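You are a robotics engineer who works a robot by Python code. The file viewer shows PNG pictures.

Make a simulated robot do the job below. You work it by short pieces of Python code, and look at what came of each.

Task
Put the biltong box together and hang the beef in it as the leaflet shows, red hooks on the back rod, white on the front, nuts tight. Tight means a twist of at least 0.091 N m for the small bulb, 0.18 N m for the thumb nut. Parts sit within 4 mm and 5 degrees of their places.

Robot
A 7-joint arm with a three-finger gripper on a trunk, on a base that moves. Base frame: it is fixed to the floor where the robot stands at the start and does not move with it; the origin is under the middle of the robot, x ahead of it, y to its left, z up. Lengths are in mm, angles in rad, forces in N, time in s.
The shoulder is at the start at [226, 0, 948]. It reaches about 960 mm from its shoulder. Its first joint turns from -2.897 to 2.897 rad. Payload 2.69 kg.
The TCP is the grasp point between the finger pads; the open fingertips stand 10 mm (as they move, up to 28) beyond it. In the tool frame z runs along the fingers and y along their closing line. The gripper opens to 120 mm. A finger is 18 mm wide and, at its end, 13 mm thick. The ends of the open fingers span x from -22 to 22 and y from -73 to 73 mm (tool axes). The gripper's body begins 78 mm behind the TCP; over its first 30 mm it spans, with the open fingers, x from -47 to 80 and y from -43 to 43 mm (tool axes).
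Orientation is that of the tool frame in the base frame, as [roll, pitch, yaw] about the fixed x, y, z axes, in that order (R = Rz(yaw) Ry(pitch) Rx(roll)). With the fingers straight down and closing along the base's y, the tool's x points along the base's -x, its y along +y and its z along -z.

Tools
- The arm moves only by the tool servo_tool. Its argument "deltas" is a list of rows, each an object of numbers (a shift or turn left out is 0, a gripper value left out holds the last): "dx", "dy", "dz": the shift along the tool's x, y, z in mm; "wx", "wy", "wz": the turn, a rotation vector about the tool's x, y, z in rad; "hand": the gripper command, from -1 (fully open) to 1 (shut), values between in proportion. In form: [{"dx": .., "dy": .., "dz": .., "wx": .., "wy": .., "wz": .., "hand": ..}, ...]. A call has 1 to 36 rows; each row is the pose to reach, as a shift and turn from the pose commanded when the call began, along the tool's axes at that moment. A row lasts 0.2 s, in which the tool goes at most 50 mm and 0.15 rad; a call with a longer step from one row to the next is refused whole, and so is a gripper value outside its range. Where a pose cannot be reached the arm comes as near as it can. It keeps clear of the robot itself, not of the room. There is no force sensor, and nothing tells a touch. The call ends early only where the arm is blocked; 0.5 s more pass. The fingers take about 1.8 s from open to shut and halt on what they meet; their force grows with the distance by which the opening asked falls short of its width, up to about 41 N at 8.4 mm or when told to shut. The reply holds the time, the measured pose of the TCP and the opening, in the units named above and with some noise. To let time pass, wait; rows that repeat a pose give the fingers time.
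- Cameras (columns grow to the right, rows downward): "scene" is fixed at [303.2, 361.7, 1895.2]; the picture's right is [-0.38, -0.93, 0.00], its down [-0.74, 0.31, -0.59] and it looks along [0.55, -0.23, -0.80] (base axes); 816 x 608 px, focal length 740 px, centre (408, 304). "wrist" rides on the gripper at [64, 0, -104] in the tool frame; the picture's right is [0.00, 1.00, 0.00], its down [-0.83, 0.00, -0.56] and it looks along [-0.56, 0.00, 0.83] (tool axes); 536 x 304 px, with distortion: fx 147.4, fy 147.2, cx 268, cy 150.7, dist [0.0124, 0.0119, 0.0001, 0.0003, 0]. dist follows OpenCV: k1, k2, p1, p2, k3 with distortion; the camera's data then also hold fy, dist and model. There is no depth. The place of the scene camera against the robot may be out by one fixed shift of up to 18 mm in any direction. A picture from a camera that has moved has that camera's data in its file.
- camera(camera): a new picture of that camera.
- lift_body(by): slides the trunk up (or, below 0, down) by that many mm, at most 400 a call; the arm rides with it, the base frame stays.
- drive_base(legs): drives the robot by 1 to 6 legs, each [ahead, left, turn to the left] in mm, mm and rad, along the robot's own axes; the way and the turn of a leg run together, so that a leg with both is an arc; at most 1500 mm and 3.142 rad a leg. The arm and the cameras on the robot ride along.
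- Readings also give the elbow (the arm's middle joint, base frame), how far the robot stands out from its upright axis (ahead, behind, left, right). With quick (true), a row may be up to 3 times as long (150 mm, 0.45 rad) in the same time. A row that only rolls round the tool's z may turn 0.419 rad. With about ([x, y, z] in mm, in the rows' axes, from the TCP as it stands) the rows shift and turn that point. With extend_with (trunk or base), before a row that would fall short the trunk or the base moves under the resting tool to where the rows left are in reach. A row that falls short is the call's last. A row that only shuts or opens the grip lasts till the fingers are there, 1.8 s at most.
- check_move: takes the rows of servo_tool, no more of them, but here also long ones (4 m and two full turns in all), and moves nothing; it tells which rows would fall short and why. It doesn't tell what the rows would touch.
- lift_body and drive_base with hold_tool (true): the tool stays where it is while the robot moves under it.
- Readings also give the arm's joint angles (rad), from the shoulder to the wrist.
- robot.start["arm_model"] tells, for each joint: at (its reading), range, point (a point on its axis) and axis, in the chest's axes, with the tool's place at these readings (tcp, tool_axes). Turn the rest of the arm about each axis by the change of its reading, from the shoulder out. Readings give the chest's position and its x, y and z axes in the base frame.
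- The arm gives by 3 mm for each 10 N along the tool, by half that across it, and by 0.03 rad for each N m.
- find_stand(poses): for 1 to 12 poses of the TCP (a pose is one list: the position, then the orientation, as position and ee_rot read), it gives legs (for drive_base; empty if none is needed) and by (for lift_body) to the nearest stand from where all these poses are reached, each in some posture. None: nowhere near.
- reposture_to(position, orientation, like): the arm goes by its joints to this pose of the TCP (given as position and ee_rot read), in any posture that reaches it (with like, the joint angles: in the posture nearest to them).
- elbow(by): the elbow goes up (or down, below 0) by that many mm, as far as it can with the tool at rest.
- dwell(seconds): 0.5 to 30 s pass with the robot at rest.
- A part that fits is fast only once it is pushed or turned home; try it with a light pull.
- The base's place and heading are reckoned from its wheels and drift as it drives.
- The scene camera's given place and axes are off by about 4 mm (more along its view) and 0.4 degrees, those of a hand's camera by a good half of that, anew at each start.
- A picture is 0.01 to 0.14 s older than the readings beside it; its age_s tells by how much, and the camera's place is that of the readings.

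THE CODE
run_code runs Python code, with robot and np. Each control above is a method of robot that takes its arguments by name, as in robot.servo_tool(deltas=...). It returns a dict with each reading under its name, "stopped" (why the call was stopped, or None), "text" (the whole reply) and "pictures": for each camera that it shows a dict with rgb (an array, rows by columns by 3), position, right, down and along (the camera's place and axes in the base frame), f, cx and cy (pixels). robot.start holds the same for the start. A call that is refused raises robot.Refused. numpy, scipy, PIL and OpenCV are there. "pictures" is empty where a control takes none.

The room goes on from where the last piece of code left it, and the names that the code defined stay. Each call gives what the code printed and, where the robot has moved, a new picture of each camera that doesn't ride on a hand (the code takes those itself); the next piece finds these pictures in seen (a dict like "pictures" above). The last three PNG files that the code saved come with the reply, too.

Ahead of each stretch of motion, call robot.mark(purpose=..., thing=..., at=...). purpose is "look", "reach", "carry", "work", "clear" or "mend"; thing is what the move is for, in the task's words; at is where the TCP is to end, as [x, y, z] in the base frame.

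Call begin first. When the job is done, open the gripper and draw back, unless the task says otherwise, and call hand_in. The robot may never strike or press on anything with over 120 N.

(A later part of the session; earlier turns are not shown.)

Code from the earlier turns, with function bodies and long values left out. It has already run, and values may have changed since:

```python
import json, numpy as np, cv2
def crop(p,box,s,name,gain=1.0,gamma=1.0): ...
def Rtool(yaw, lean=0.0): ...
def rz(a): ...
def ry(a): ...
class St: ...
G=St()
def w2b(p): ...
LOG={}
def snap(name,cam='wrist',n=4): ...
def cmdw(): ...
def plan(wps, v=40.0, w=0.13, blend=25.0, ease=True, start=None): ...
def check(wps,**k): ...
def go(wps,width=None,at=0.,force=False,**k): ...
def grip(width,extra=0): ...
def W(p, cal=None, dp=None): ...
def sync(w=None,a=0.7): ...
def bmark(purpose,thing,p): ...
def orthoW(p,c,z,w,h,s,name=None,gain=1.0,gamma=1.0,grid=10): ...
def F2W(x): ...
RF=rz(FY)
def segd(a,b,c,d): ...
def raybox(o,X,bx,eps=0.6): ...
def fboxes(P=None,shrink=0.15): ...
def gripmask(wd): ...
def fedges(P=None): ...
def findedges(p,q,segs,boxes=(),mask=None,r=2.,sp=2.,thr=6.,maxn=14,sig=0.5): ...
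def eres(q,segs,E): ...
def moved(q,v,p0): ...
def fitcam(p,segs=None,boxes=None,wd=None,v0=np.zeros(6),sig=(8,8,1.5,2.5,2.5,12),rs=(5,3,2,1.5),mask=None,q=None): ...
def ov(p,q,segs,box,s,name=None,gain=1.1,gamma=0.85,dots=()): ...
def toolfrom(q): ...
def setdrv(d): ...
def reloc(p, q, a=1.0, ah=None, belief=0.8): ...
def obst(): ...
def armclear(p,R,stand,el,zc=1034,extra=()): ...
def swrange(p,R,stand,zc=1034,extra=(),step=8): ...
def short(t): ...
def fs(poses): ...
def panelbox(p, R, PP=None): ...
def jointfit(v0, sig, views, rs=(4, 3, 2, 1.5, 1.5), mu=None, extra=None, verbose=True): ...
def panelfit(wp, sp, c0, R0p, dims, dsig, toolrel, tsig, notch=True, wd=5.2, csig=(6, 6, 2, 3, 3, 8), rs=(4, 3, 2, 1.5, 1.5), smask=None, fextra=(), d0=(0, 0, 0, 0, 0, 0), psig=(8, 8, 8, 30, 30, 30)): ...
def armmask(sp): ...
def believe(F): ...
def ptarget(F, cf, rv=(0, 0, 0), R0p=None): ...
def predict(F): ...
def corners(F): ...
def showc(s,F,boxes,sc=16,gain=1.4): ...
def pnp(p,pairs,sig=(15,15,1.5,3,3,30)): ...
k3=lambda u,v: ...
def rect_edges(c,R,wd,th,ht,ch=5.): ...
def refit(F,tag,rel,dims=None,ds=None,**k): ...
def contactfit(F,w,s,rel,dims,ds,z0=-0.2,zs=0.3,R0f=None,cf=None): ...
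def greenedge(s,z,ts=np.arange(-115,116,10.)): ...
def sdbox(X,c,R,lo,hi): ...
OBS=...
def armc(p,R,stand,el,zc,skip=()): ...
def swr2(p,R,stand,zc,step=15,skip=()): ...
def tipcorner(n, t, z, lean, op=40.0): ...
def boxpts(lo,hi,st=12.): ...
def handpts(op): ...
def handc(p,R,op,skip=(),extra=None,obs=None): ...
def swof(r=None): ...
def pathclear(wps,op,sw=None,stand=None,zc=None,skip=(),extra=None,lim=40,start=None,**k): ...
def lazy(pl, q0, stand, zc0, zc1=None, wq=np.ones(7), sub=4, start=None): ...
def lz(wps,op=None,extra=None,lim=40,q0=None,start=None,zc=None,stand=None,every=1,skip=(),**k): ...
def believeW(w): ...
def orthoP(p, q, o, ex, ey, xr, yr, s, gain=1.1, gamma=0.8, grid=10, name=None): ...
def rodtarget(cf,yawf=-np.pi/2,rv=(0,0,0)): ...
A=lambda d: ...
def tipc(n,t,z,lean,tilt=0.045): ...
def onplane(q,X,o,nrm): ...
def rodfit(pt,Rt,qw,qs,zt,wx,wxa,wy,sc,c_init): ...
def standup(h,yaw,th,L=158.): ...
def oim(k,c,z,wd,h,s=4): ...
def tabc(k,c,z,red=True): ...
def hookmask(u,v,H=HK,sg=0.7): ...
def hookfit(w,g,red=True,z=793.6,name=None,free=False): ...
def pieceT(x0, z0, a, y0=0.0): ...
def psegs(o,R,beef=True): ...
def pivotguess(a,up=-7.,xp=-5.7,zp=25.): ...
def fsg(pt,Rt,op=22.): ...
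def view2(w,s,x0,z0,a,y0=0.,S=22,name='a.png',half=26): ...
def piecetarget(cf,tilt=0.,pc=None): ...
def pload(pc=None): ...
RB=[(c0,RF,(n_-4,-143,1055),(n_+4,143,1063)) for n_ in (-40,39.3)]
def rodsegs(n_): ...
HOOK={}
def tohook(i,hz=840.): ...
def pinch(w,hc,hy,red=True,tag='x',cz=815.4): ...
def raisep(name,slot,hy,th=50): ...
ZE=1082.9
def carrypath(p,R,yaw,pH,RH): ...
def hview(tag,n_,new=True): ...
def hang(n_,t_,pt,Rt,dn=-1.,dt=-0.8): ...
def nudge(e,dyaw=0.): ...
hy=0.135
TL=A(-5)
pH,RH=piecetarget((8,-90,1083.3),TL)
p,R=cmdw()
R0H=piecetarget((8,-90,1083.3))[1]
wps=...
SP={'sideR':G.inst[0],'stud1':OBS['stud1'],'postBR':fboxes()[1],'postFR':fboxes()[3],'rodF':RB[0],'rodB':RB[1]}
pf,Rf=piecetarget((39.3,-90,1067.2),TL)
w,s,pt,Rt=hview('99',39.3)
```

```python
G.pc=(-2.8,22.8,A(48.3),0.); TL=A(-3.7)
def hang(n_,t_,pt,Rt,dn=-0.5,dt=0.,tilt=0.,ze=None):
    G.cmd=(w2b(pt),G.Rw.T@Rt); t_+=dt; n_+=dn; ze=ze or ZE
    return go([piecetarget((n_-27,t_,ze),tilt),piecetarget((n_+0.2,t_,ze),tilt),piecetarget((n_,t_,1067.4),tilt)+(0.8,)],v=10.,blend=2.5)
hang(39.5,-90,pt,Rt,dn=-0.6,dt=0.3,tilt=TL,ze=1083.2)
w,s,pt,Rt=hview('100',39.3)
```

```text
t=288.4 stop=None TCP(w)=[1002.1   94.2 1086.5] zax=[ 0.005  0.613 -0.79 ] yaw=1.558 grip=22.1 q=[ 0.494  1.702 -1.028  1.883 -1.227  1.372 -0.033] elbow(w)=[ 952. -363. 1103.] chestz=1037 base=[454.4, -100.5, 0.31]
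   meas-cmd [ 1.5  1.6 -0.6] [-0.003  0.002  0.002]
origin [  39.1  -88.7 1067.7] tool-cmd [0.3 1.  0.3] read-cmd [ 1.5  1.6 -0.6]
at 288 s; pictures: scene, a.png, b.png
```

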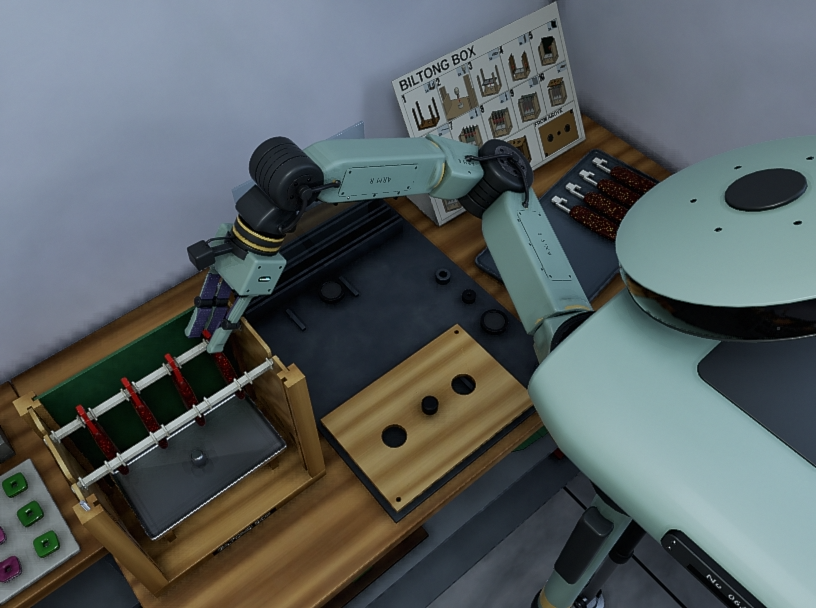

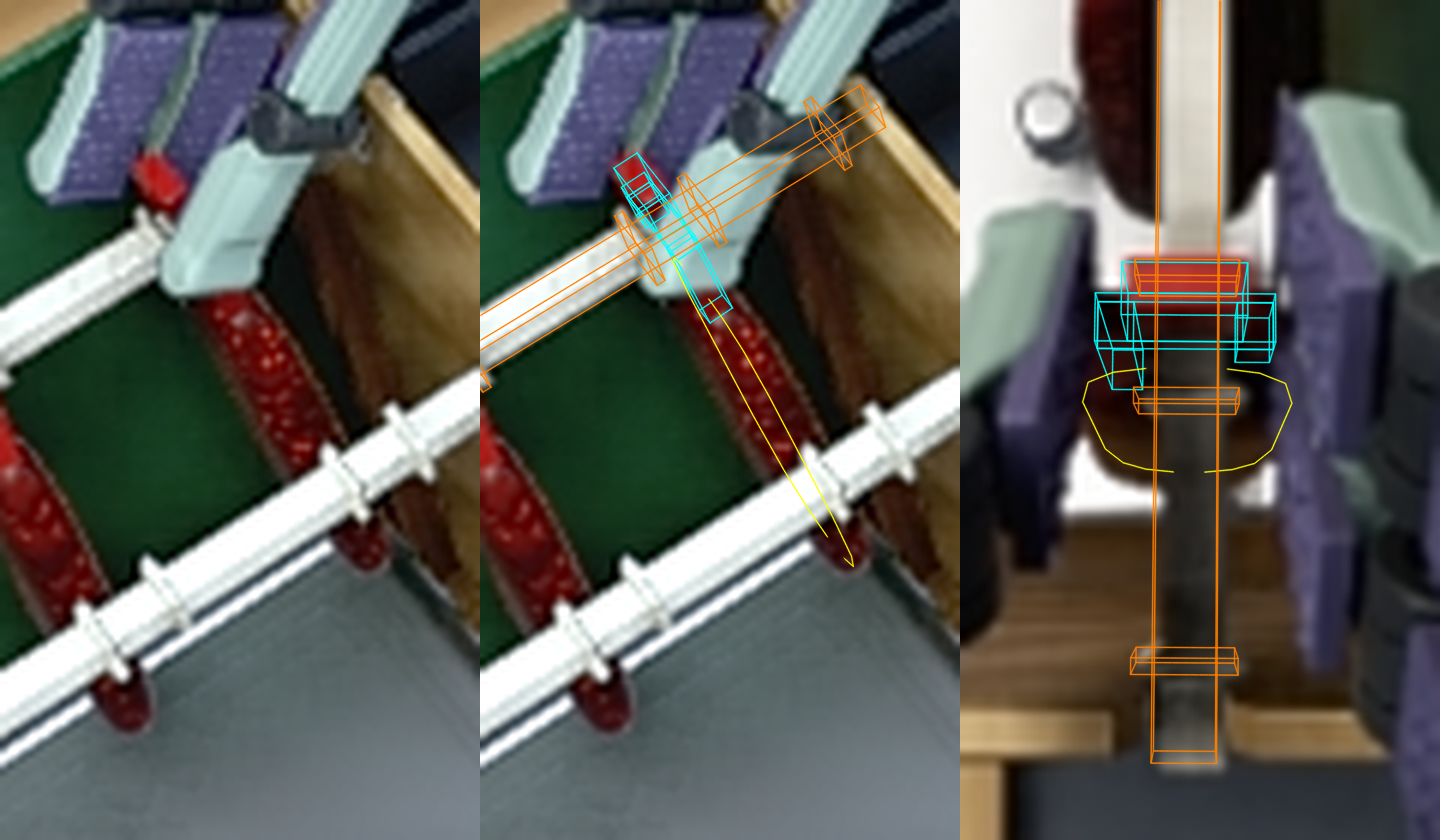

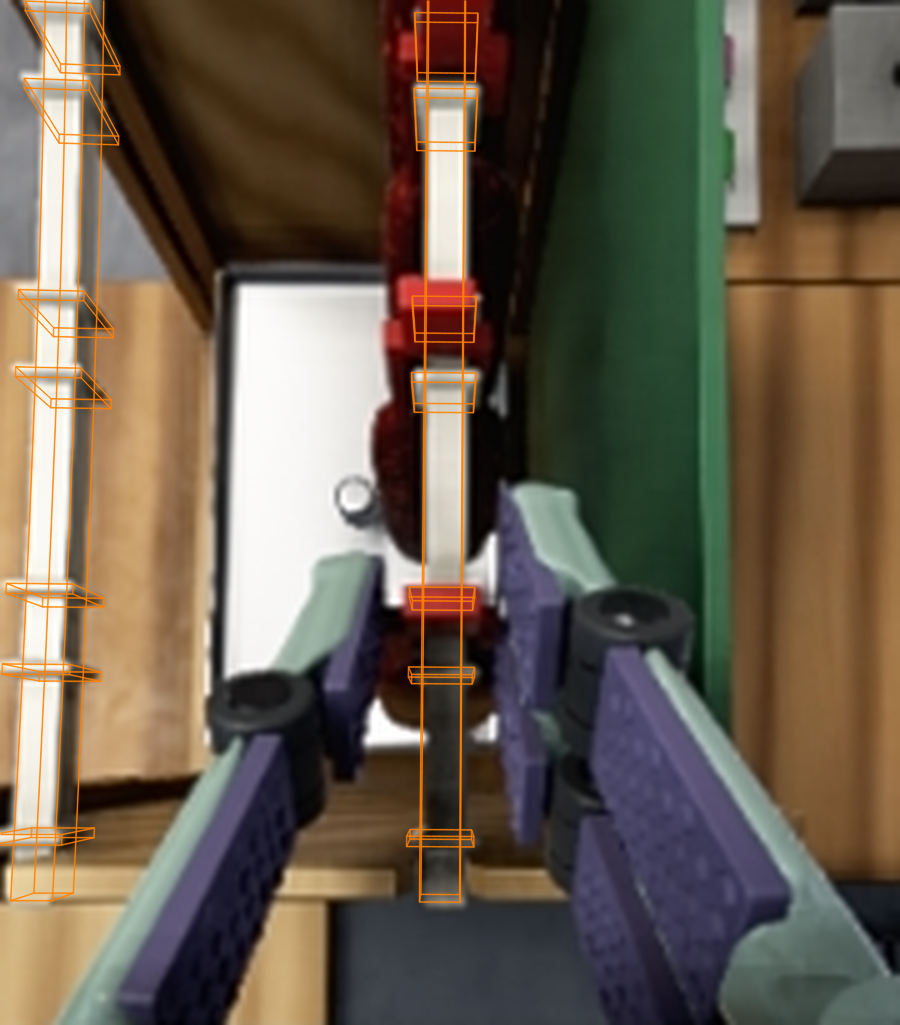

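```python
for i,g in ((5,(1031,-668.5,0.135)),(6,(1038,-719,0.135)),(7,(1045,-769,0.135)),(8,(1052,-819,0.135))): HOOK[i]=hookfit(LOG['w78'] if i==5 else LOG['w97'],g,False)
orthoW(LOG['w97'],(1030,-760),793.6,220,90,6,'c.png',gain=1.0,gamma=0.9,grid=10)
bmark('clear','fourth red-hook beef',cmdw()[0]); grip(28)
G.cmd=(w2b(pt),G.Rw.T@Rt)
HOOK[5]=(np.array([1031,-668.8,793.6]),0.135)
wps,h=tohook(5); p,R=cmdw(); wps[0]=(p+[0,-6,42],R); wps[1]=((985,p[1]-70,1160),Rtool(1.5,0.62)); wps[2]=((995,-250,1085),Rtool(0.8,0.38))
bmark('reach','first white-hook beef',h-[0,0,24])
r=go(wps,width=32,at=2.)
w=snap('w101',n=12); sync(w); hc,hy=hookfit(w,(HOOK[5][0][0],HOOK[5][0][1],0.135),False,name='a.png'); print(toolfrom(W(w))[0])
s=snap('s101','scene',12); crop(s,(20,280,290,530),4.5,'b.png',1.4,0.75)
```

```text
hook [1030.77 -669.43  793.6 ] yaw 0.141 rms 0.09 {}
hook [1040.21 -719.3   793.6 ] yaw 0.136 rms 0.09 {}
hook [1047.88 -769.47  793.6 ] yaw 0.138 rms 0.10 {}
hook [1055.53 -819.53  793.6 ] yaw 0.140 rms 0.08 {}
t=289.0 stop=None TCP(w)=[1002.    94.2 1086.5] zax=[ 0.004  0.613 -0.79 ] yaw=1.560 grip=27.4 q=[ 0.492  1.702 -1.028  1.883 -1.225  1.372 -0.033] elbow(w)=[ 952. -363. 1103.] chestz=1037 base=[454.5, -100.5, 0.31]
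t=294.4 stop=None TCP(w)=[1031.3 -668.9  841. ] zax=[ 0.004 -0.001 -1.   ] yaw=0.137 grip=31.7 q=[ 1.532  1.592 -1.491  1.384 -1.564  1.649 -0.264] elbow(w)=[ 677. -588. 1044.] chestz=1035 base=[454.4, -100.4, 0.31]
   meas-cmd [1.3 0.  1. ] [-0.001 -0.004  0.002]
   read-cmd [1.3 0.  1. ]  cam-cmd [-0.7  0.3 -0. ] [-0.    -0.004  0.   ]
hook [1030.29 -668.59  793.6 ] yaw 0.131 rms 0.13 {}
[1029.332 -668.646  839.964]
at 294 s; pictures: scene, c.png, a.png, b.png
```

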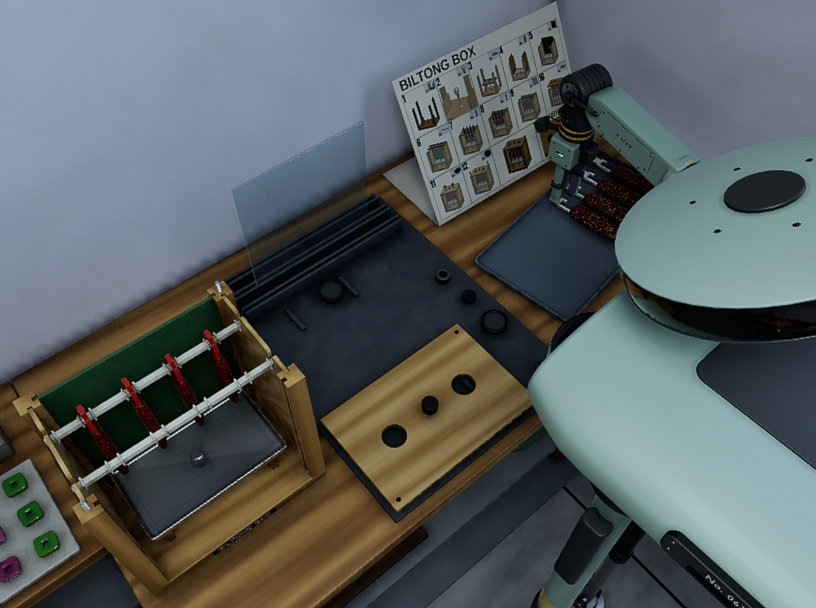

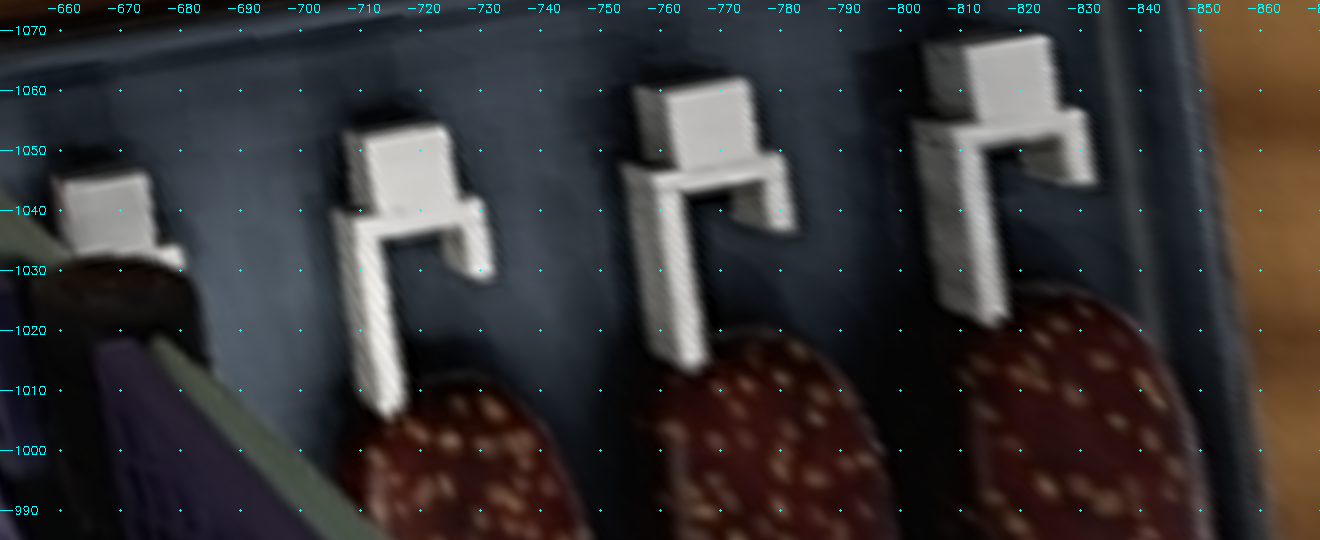

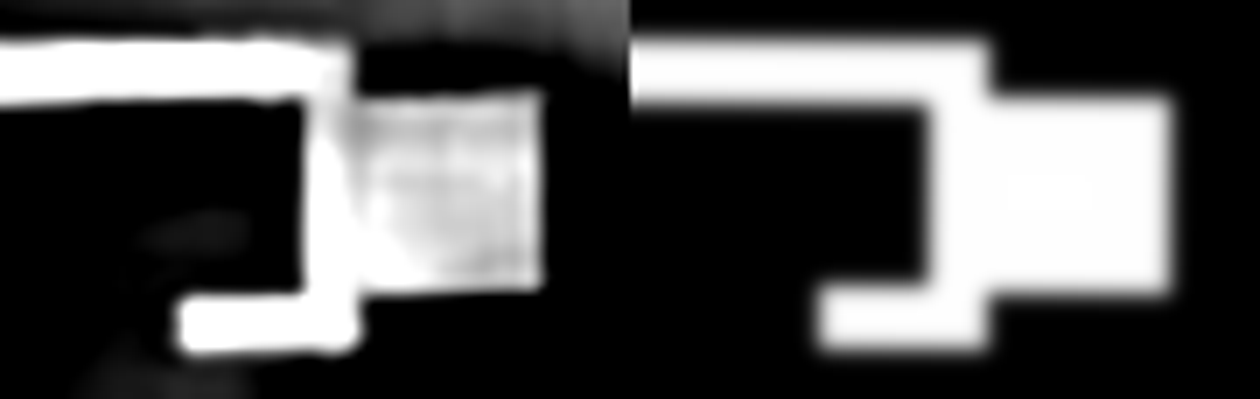

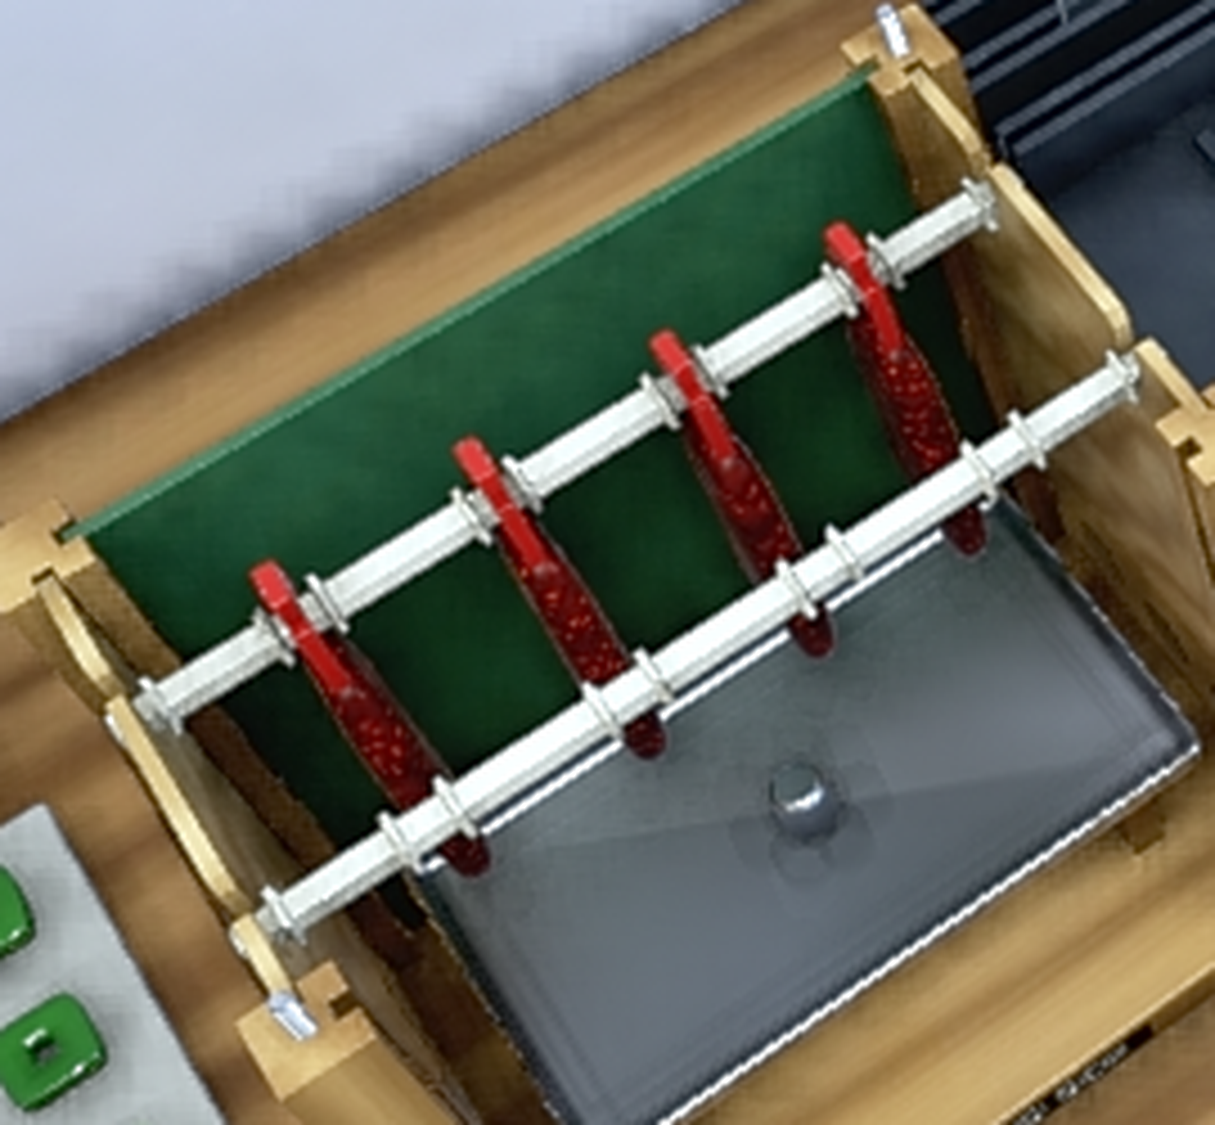

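```python
e,pt,h2=pinch(w,hc,hy,False,tag='102',cz=815.4)
if abs(e[0]-0.9)>1.3 or abs(e[2]-21.2)>1.6: nudge(e)
raisep('first white-hook beef',(-40,90),hy)
w=snap('w102',n=8); s=snap('s102','scene',12); view2(w,s,-5.8,18.5,A(50))
G.pc=(-5.8,18.5,A(50),0.)
def frontpath(p,R,yaw,pH,RH):
    return [(p+[10,6,28],Rtool(yaw+0.05,0.1)),((965,p[1]+150,1040),Rtool(0.7,0.55)),((865,-230,1105),Rtool(1.35,0.7)),((818,30,1112),RH),((828,max(pH[1]-35,95),1108),RH),((pH[0]-25,pH[1]-1,pH[2]+1),RH,0.8),(pH,RH,0.5)]
pH,RH=piecetarget((-72,90,ZE)); p,R=cmdw(); wps=frontpath(p,R,hy,pH,RH)
O=lz(wps,22,pload(),every=2,lim=30); print(check(wps))
```

```text
t=295.5 stop=None TCP(w)=[1031.7 -666.7  815.8] zax=[ 0.005  0.    -1.   ] yaw=0.130 grip=31.7 q=[ 1.534  1.564 -1.517  1.393 -1.587  1.62  -0.253] elbow(w)=[ 677. -587. 1034.] chestz=1035 base=[454.4, -100.5, 0.31]
   meas-cmd [2.4 2.  0.4] [ 0.    -0.005 -0.   ]
hook [1029.61 -669.84  793.6 ] yaw 0.128 rms 0.15 {}
hook in tool [ 0.7  1.6 23. ] TCP [1028.7 -668.4  816.6] [1031.7 -666.7  815.8]
t=296.4 stop=None TCP(w)=[1032.3 -669.1  814.2] zax=[ 0.003  0.001 -1.   ] yaw=0.130 grip=31.7 q=[ 1.529  1.56  -1.52   1.381 -1.588  1.616 -0.26 ] elbow(w)=[ 680. -587. 1035.] chestz=1035 base=[454.5, -100.5, 0.31]
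   meas-cmd [3.1 1.2 0.6] [ 0.001 -0.003 -0.   ]
t=297.0 stop=None TCP(w)=[1032.3 -669.1  814.1] zax=[ 0.003  0.003 -1.   ] yaw=0.130 grip=21.9 q=[ 1.529  1.56  -1.52   1.381 -1.588  1.616 -0.262] elbow(w)=[ 680. -587. 1035.] chestz=1035 base=[454.5, -100.5, 0.31]
t=299.5 stop=None TCP(w)=[ 980.3 -676.7  929.6] zax=[ 0.004  0.001 -1.   ] yaw=0.130 grip=21.9 q=[ 1.658  1.737 -1.428  1.457 -1.419  1.726 -0.29 ] elbow(w)=[ 633. -584. 1103.] chestz=1038 base=[454.4, -100.4, 0.31]
   meas-cmd [ 4.9  0.7 -0.4] [ 0.001 -0.004 -0.   ]
t=300.0 stop=None TCP(w)=[ 980.6 -676.7  929.4] zax=[ 0.003  0.001 -1.   ] yaw=0.130 grip=21.9 q=[ 1.658  1.737 -1.428  1.456 -1.421  1.728 -0.29 ] elbow(w)=[ 633. -584. 1103.] chestz=1038 base=[454.5, -100.5, 0.31]
u0.29 [ 978. -676.  938.] sw90 el[ 629. -584. 1104.] m0.28 q7=-0.3  || 
u1.22 [ 981. -640.  976.] sw96 el[ 601. -584. 1099.] m0.32 q7=-0.4  || 
u1.59 [ 973. -586. 1007.] sw102 el[ 574. -584. 1081.] m0.34 q7=-0.5  || 
u1.98 [ 965. -530. 1037.] sw110 el[ 562. -584. 1057.] m0.36 q7=-0.6  || 
u2.24 [ 941. -457. 1055.] sw112 el[ 558. -584. 1050.] m0.35 q7=-0.5  || 
u2.48 [ 917. -383. 1071.] sw113 el[ 565. -585. 1051.] m0.37 q7=-0.5  || 
u2.73 [ 892. -310. 1088.] sw113 el[ 585. -587. 1058.] m0.35 q7=-0.4  || 
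u2.98 [ 867. -236. 1103.] sw111 el[ 619. -588. 1076.] m0.26 q7=-0.4  || 
u3.28 [ 852. -158. 1107.] sw102 el[ 659. -580. 1118.] m0.18 q7=-0.3  || 
u3.57 [ 838.  -81. 1109.] sw87 el[ 707. -554. 1174.] m0.14 q7=-0.2  || 
u3.87 [ 824.   -3. 1111.] sw70 el[ 751. -505. 1235.] m0.09 q7=-0.1  || frame:25fing
u4.22 [ 820.   76. 1111.] sw54 el[ 780. -435. 1292.] m-0.12 q7=-0.1  || frame:15fing
u4.59 [ 824.  155. 1110.] sw43 el[ 791. -354. 1334.] m-0.32 q7=-0.0  || frame:12fing
u4.96 [ 829.  234. 1108.] sw39 el[ 812. -274. 1344.] m-0.40 q7=0.0  || frame:8fing
u6.19 [ 872.  275. 1102.] sw43 el[ 842. -234. 1328.] m-0.34 q7=-0.0  || frame:-27load stud2:20fing
u7.00 [ 892.  278. 1101.] sw45 el[ 852. -231. 1320.] m-0.31 q7=-0.0  || frame:-47load stud2:26thumb
(31, 'every row is in reach')
at 300 s; pictures: scene, a.png
```

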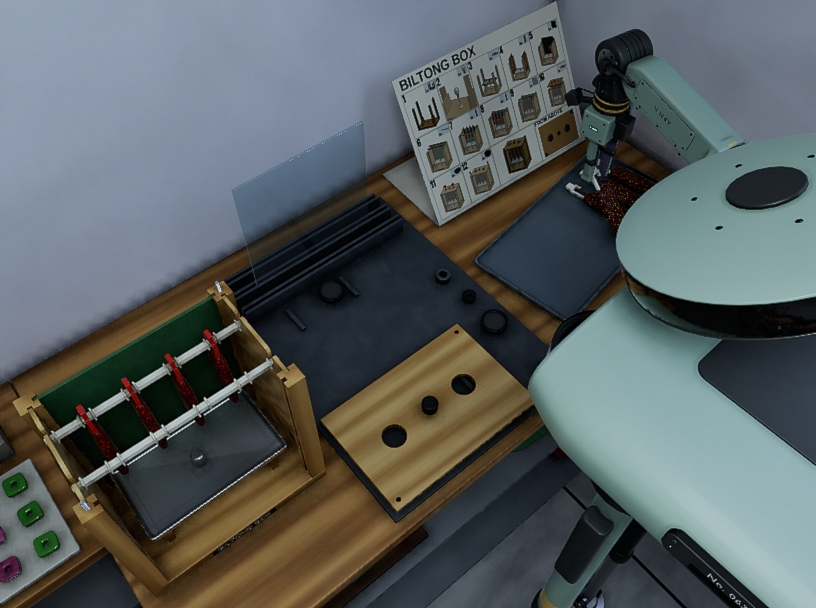

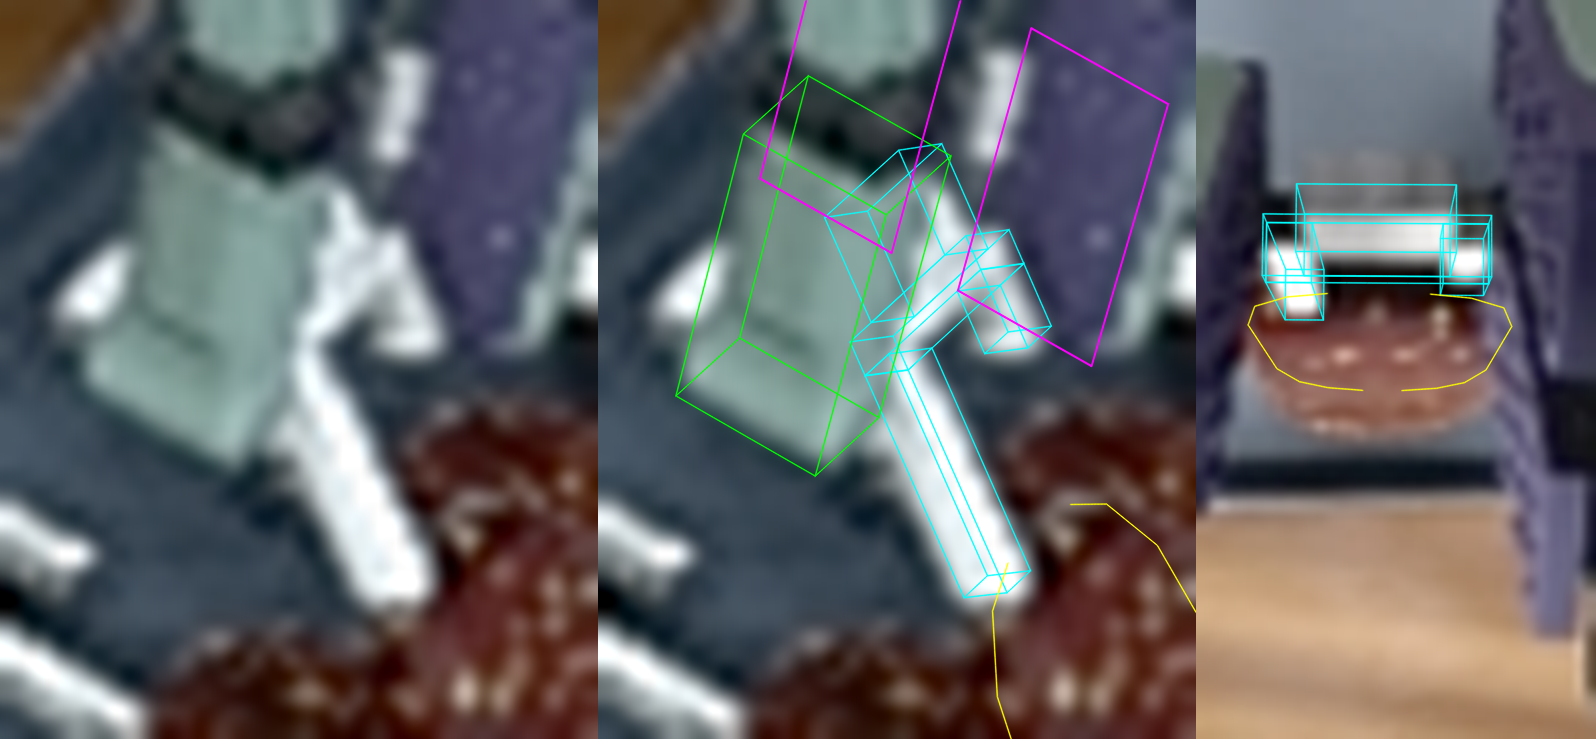

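```python
G.pc=(-4.8,20.6,A(47.8),0.)
def frontpath(p,R,yaw,pH,RH):
    return [(p+[12,8,28],Rtool(yaw+0.05,0.1)),((995,p[1]+170,1040),Rtool(0.65,0.5)),((895,-220,1100),Rtool(1.3,0.68)),((816,15,1112),RH),((824,max(pH[1]-35,88),1108),RH),((pH[0]-25,pH[1]-1,pH[2]+1),RH,0.8),(pH,RH,0.5)]
pH,RH=piecetarget((-72,90,ZE)); p,R=cmdw(); wps=frontpath(p,R,hy,pH,RH)
SP={'postFR':fboxes()[3],'postFL':fboxes()[2],'stud2':OBS['stud2'],'rodF':RB[0]}
def clr(wps,op=22,skip=0): 
    pl=plan(wps,v=12,w=0.05)[skip:]; print(' | '.join('%s %.0f %s'%(k,*min(handc(p_,R_,op,extra=pload(),obs={k:SP[k]})[k] for p_,R_,u in pl)) for k in SP))
clr(wps,skip=40)
r=go(wps)
w,s,pt,Rt=hview('103',-40)
```

```text
postFR 18 fing | postFL 16 fing | stud2 22 fing | rodF 4 fing
t=306.3 stop=None TCP(w)=[ 894.8  275.7 1101.6] zax=[ 0.006  0.671 -0.742] yaw=1.559 grip=21.9 q=[ 0.061  1.848 -1.152  1.801 -1.415  1.196  0.33 ] elbow(w)=[ 966. -214. 1150.] chestz=1036 base=[454.4, -100.5, 0.31]
   meas-cmd [2.7 0.5 0.2] [-0.002  0.001  0.002]
origin [ -70.6   90.4 1083.7] tool-cmd [1.5 0.4 0.8] read-cmd [2.7 0.5 0.2]
at 306 s; pictures: scene, a.png, b.png
```

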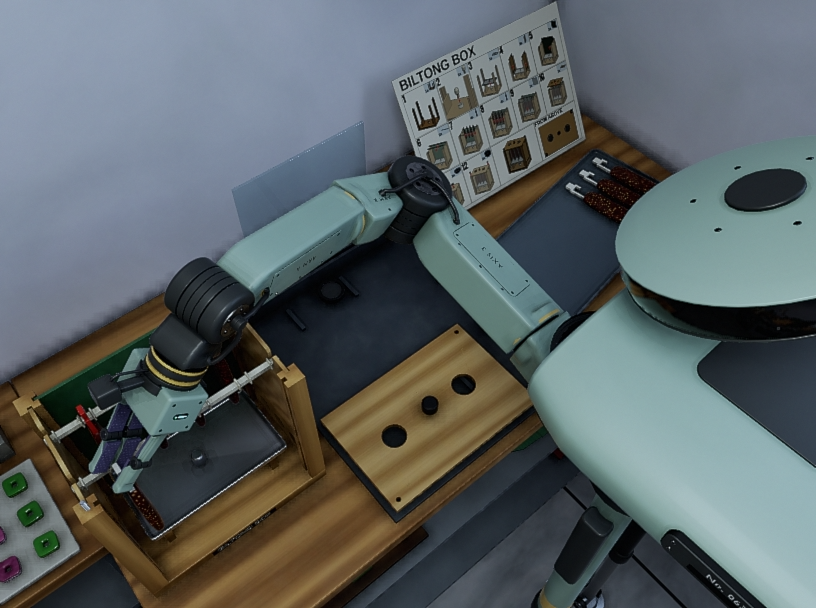

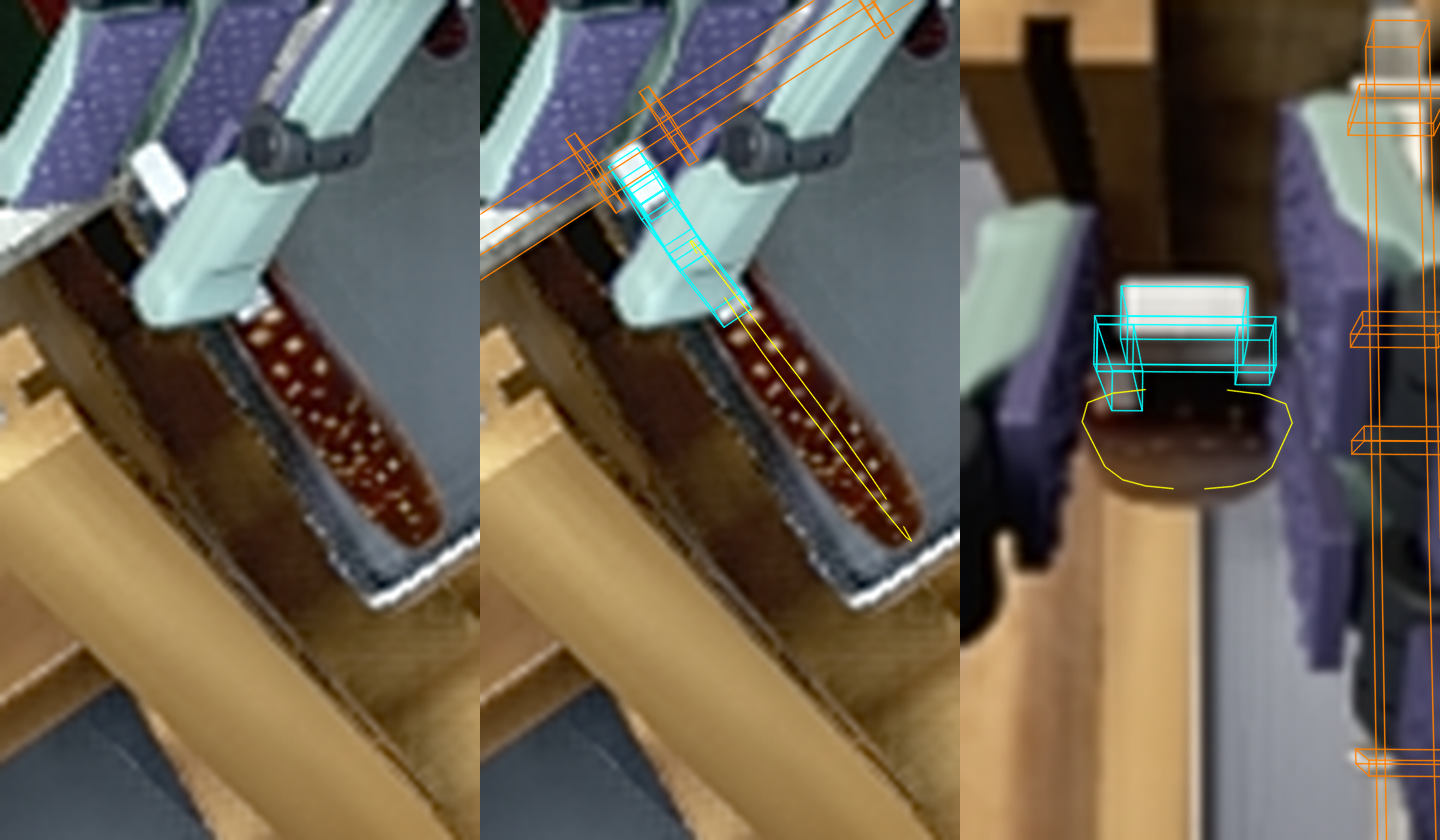

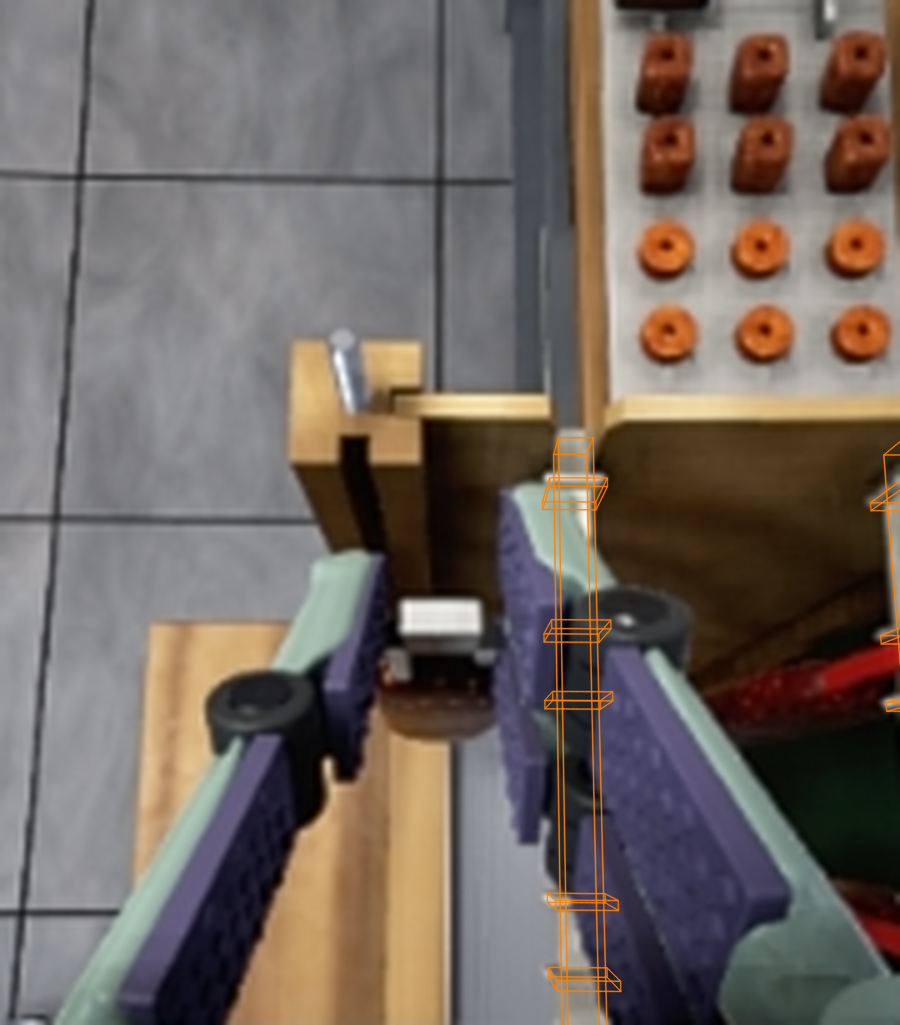

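```python
hang(-40,90,pt,Rt,dn=-0.6,dt=-0.3,ze=1083.0)
w,s,pt,Rt=hview('104',-40)
```

```text
t=308.0 stop=None TCP(w)=[ 925.1  275.3 1085.6] zax=[ 0.013  0.675 -0.738] yaw=1.563 grip=21.9 q=[ 0.082  1.808 -1.18   1.775 -1.433  1.175  0.26 ] elbow(w)=[ 969. -220. 1134.] chestz=1036 base=[454.4, -100.5, 0.31]
   meas-cmd [ 1.7  0.8 -0.3] [ 0.004 -0.006  0.   ]
origin [ -39.3   90.  1066.2] tool-cmd [ 1.2  0.2 -1.2] read-cmd [ 1.7  0.8 -0.3]
at 308 s; pictures: scene, a.png, b.png
```

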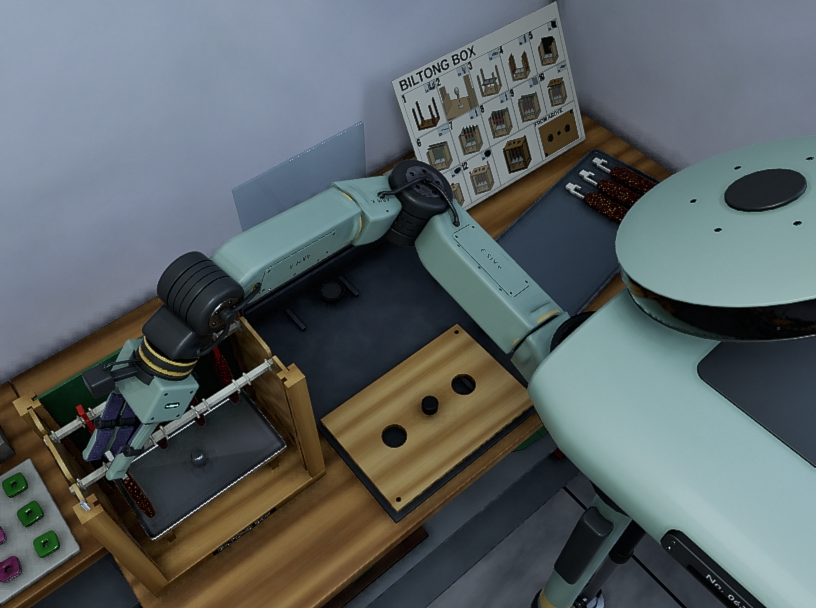

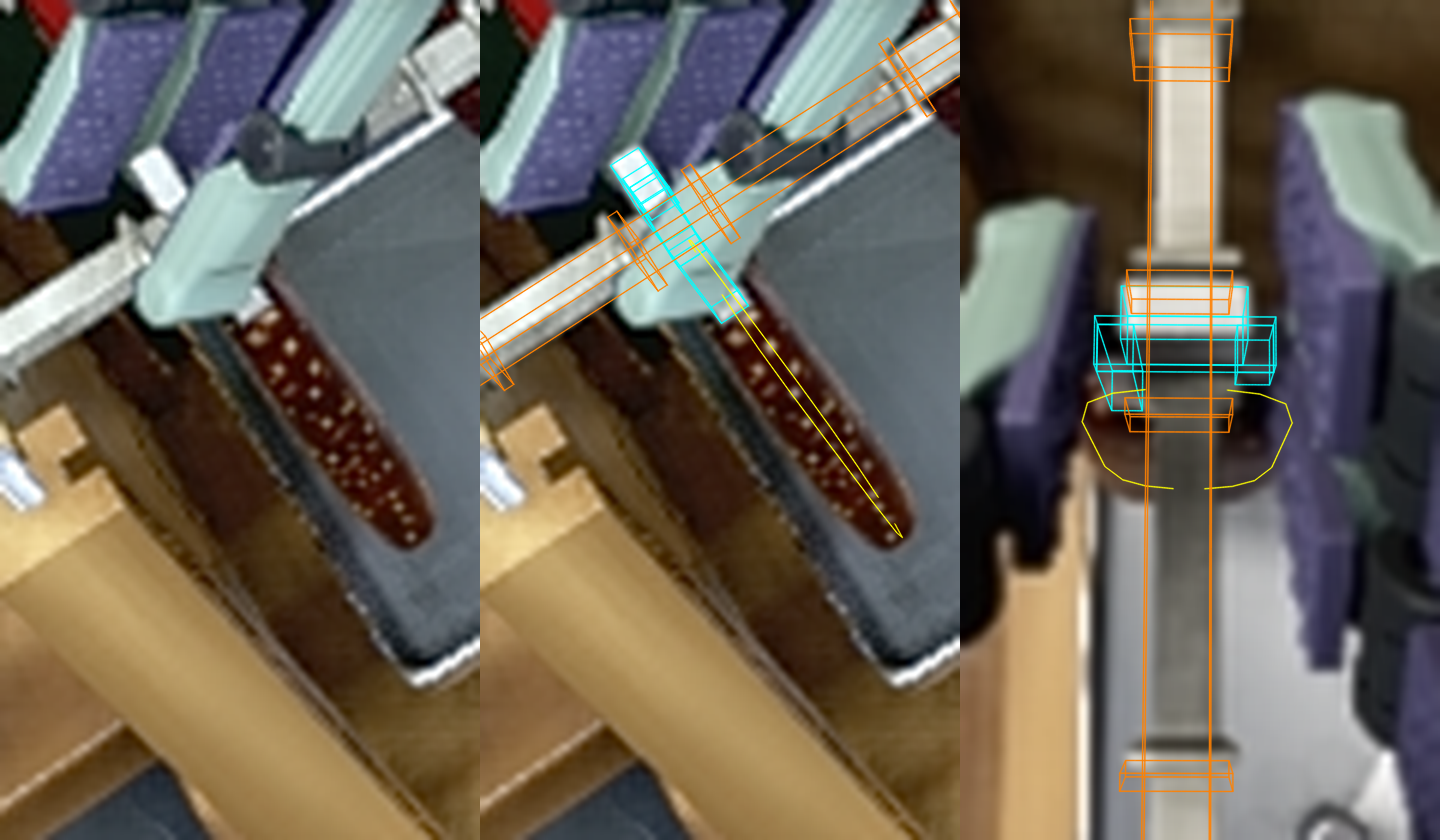

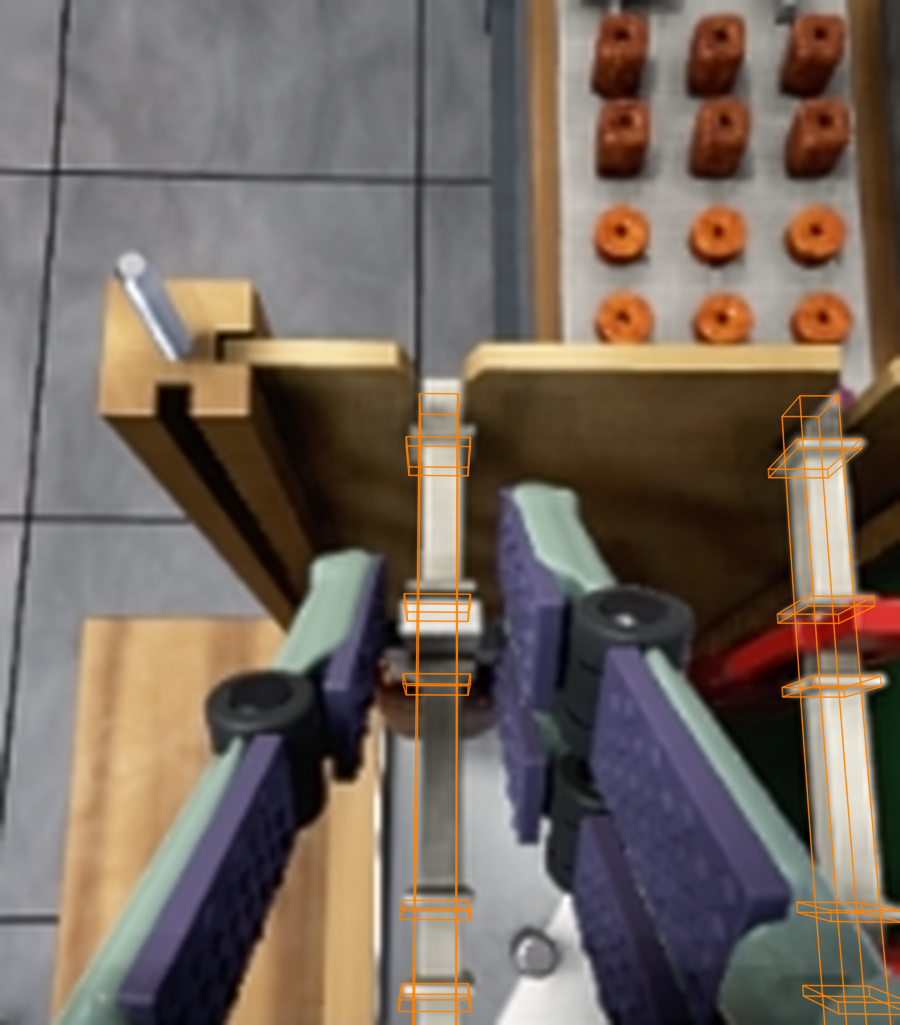

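```python
bmark('clear','first white-hook beef',cmdw()[0]); grip(32)
G.cmd=(w2b(pt),G.Rw.T@Rt)
def tohook(i,hz=840.,Rb0=None):
    hc,hy=HOOK[i]; p,R=cmdw(); Rb0=Rtool(hy,0) if Rb0 is None else Rb0; h=np.r_[hc[:2]-1.0*np.array([np.cos(hy),np.sin(hy)]),hz]
    wps=[(p+[0,-16,38],R),((935,min(95,p[1]-60),1150),Rtool(1.45,0.66)),((985,-300,1075),Rtool(0.75,0.38)),((h[0]-5,h[1]+50,905),rz(0.05)@Rb0@ry(0.05)),(h,Rb0)]
    return wps,h
HOOK[6]=hookfit(LOG['w97'],(1039,-719.3,0.136),False); HOOK[6]=(HOOK[6][0]-[1.5,0,0],0.134)
wps,h=tohook(6); bmark('reach','second white-hook beef',h-[0,0,24])
r=go(wps)
w=snap('w105',n=12); sync(w); hc,hy=hookfit(w,(HOOK[6][0][0],HOOK[6][0][1],0.135),False); print(toolfrom(W(w))[0])
s=snap('s105','scene',12); crop(s,(20,300,310,560),4.2,'b.png',1.4,0.75)
orthoP(s,W(s),F2W((0,0,1064)),-RF[:,1],RF[:,0],(-160,160),(-70,70),4.3,name='c.png')
assert np.linalg.norm(hc-HOOK[6][0])<3.5
e,pt,h2=pinch(w,hc,hy,False,tag='106',cz=815.0)
if abs(e[0]-0.9)>1.5 or abs(e[2]-21.2)>1.8: nudge(e)
raisep('second white-hook beef',(-40,30),hy)
w=snap('w106',n=8); s=snap('s106','scene',12); view2(w,s,-5.8,18.5,A(50))
```

```text
t=308.6 stop=None TCP(w)=[ 925.2  275.3 1085.7] zax=[ 0.013  0.675 -0.738] yaw=1.563 grip=31.6 q=[ 0.082  1.808 -1.18   1.773 -1.433  1.175  0.26 ] elbow(w)=[ 969. -220. 1134.] chestz=1036 base=[454.5, -100.5, 0.31]
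hook [1040.21 -719.3   793.6 ] yaw 0.135 rms 0.09 {}
t=315.1 stop=None TCP(w)=[1038.7 -720.2  845.9] zax=[-0.001  0.001 -1.   ] yaw=0.135 grip=31.6 q=[ 1.457  1.613 -1.51   1.141 -1.559  1.646 -0.428] elbow(w)=[ 706. -582. 1054.] chestz=1036 base=[454.4, -100.5, 0.31]
   meas-cmd [ 1.  -0.8  5.9] [0.001 0.001 0.001]
   read-cmd [ 1.  -0.8  5.9]  cam-cmd [-0.1 -1.   5.1] [ 0.001  0.001 -0.002]
hook [1039.05 -718.78  793.6 ] yaw 0.130 rms 0.14 {}
[1037.61  -720.409  845.069]
t=316.4 stop=None TCP(w)=[1040.5 -717.9  815.8] zax=[-0.001 -0.001 -1.   ] yaw=0.136 grip=31.6 q=[ 1.459  1.576 -1.536  1.155 -1.581  1.606 -0.419] elbow(w)=[ 707. -584. 1038.] chestz=1036 base=[454.5, -100.5, 0.31]
   meas-cmd [2.5 1.  0.8] [-0.001  0.001  0.006]
hook [1038.25 -719.36  793.6 ] yaw 0.127 rms 0.15 {}
hook in tool [-0.2  0.7 21.5] TCP [1038.4 -718.6  815.1] [1040.5 -717.9  815.8]
t=317.0 stop=None TCP(w)=[1039.7 -718.1  815.7] zax=[ 0.005 -0.007 -1.   ] yaw=0.133 grip=22.4 q=[ 1.466  1.574 -1.536  1.168 -1.587  1.597 -0.412] elbow(w)=[ 704. -582. 1040.] chestz=1036 base=[454.5, -100.5, 0.31]
t=319.4 stop=None TCP(w)=[ 984.3 -726.   931.8] zax=[ 0.005 -0.007 -1.   ] yaw=0.135 grip=22.0 q=[ 1.595  1.728 -1.426  1.255 -1.471  1.747 -0.436] elbow(w)=[ 654. -586. 1097.] chestz=1036 base=[454.5, -100.5, 0.31]
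   meas-cmd [ 0.1 -0.1  0.4] [-0.007 -0.005  0.005]
t=320.2 stop=None TCP(w)=[ 984.6 -726.   931.5] zax=[-0.001 -0.004 -1.   ] yaw=0.133 grip=22.0 q=[ 1.588  1.728 -1.429  1.243 -1.47   1.754 -0.44 ] elbow(w)=[ 657. -588. 1098.] chestz=1036 base=[454.4, -100.5, 0.31]
at 320 s; pictures: scene, b.png, c.png, a.png
```

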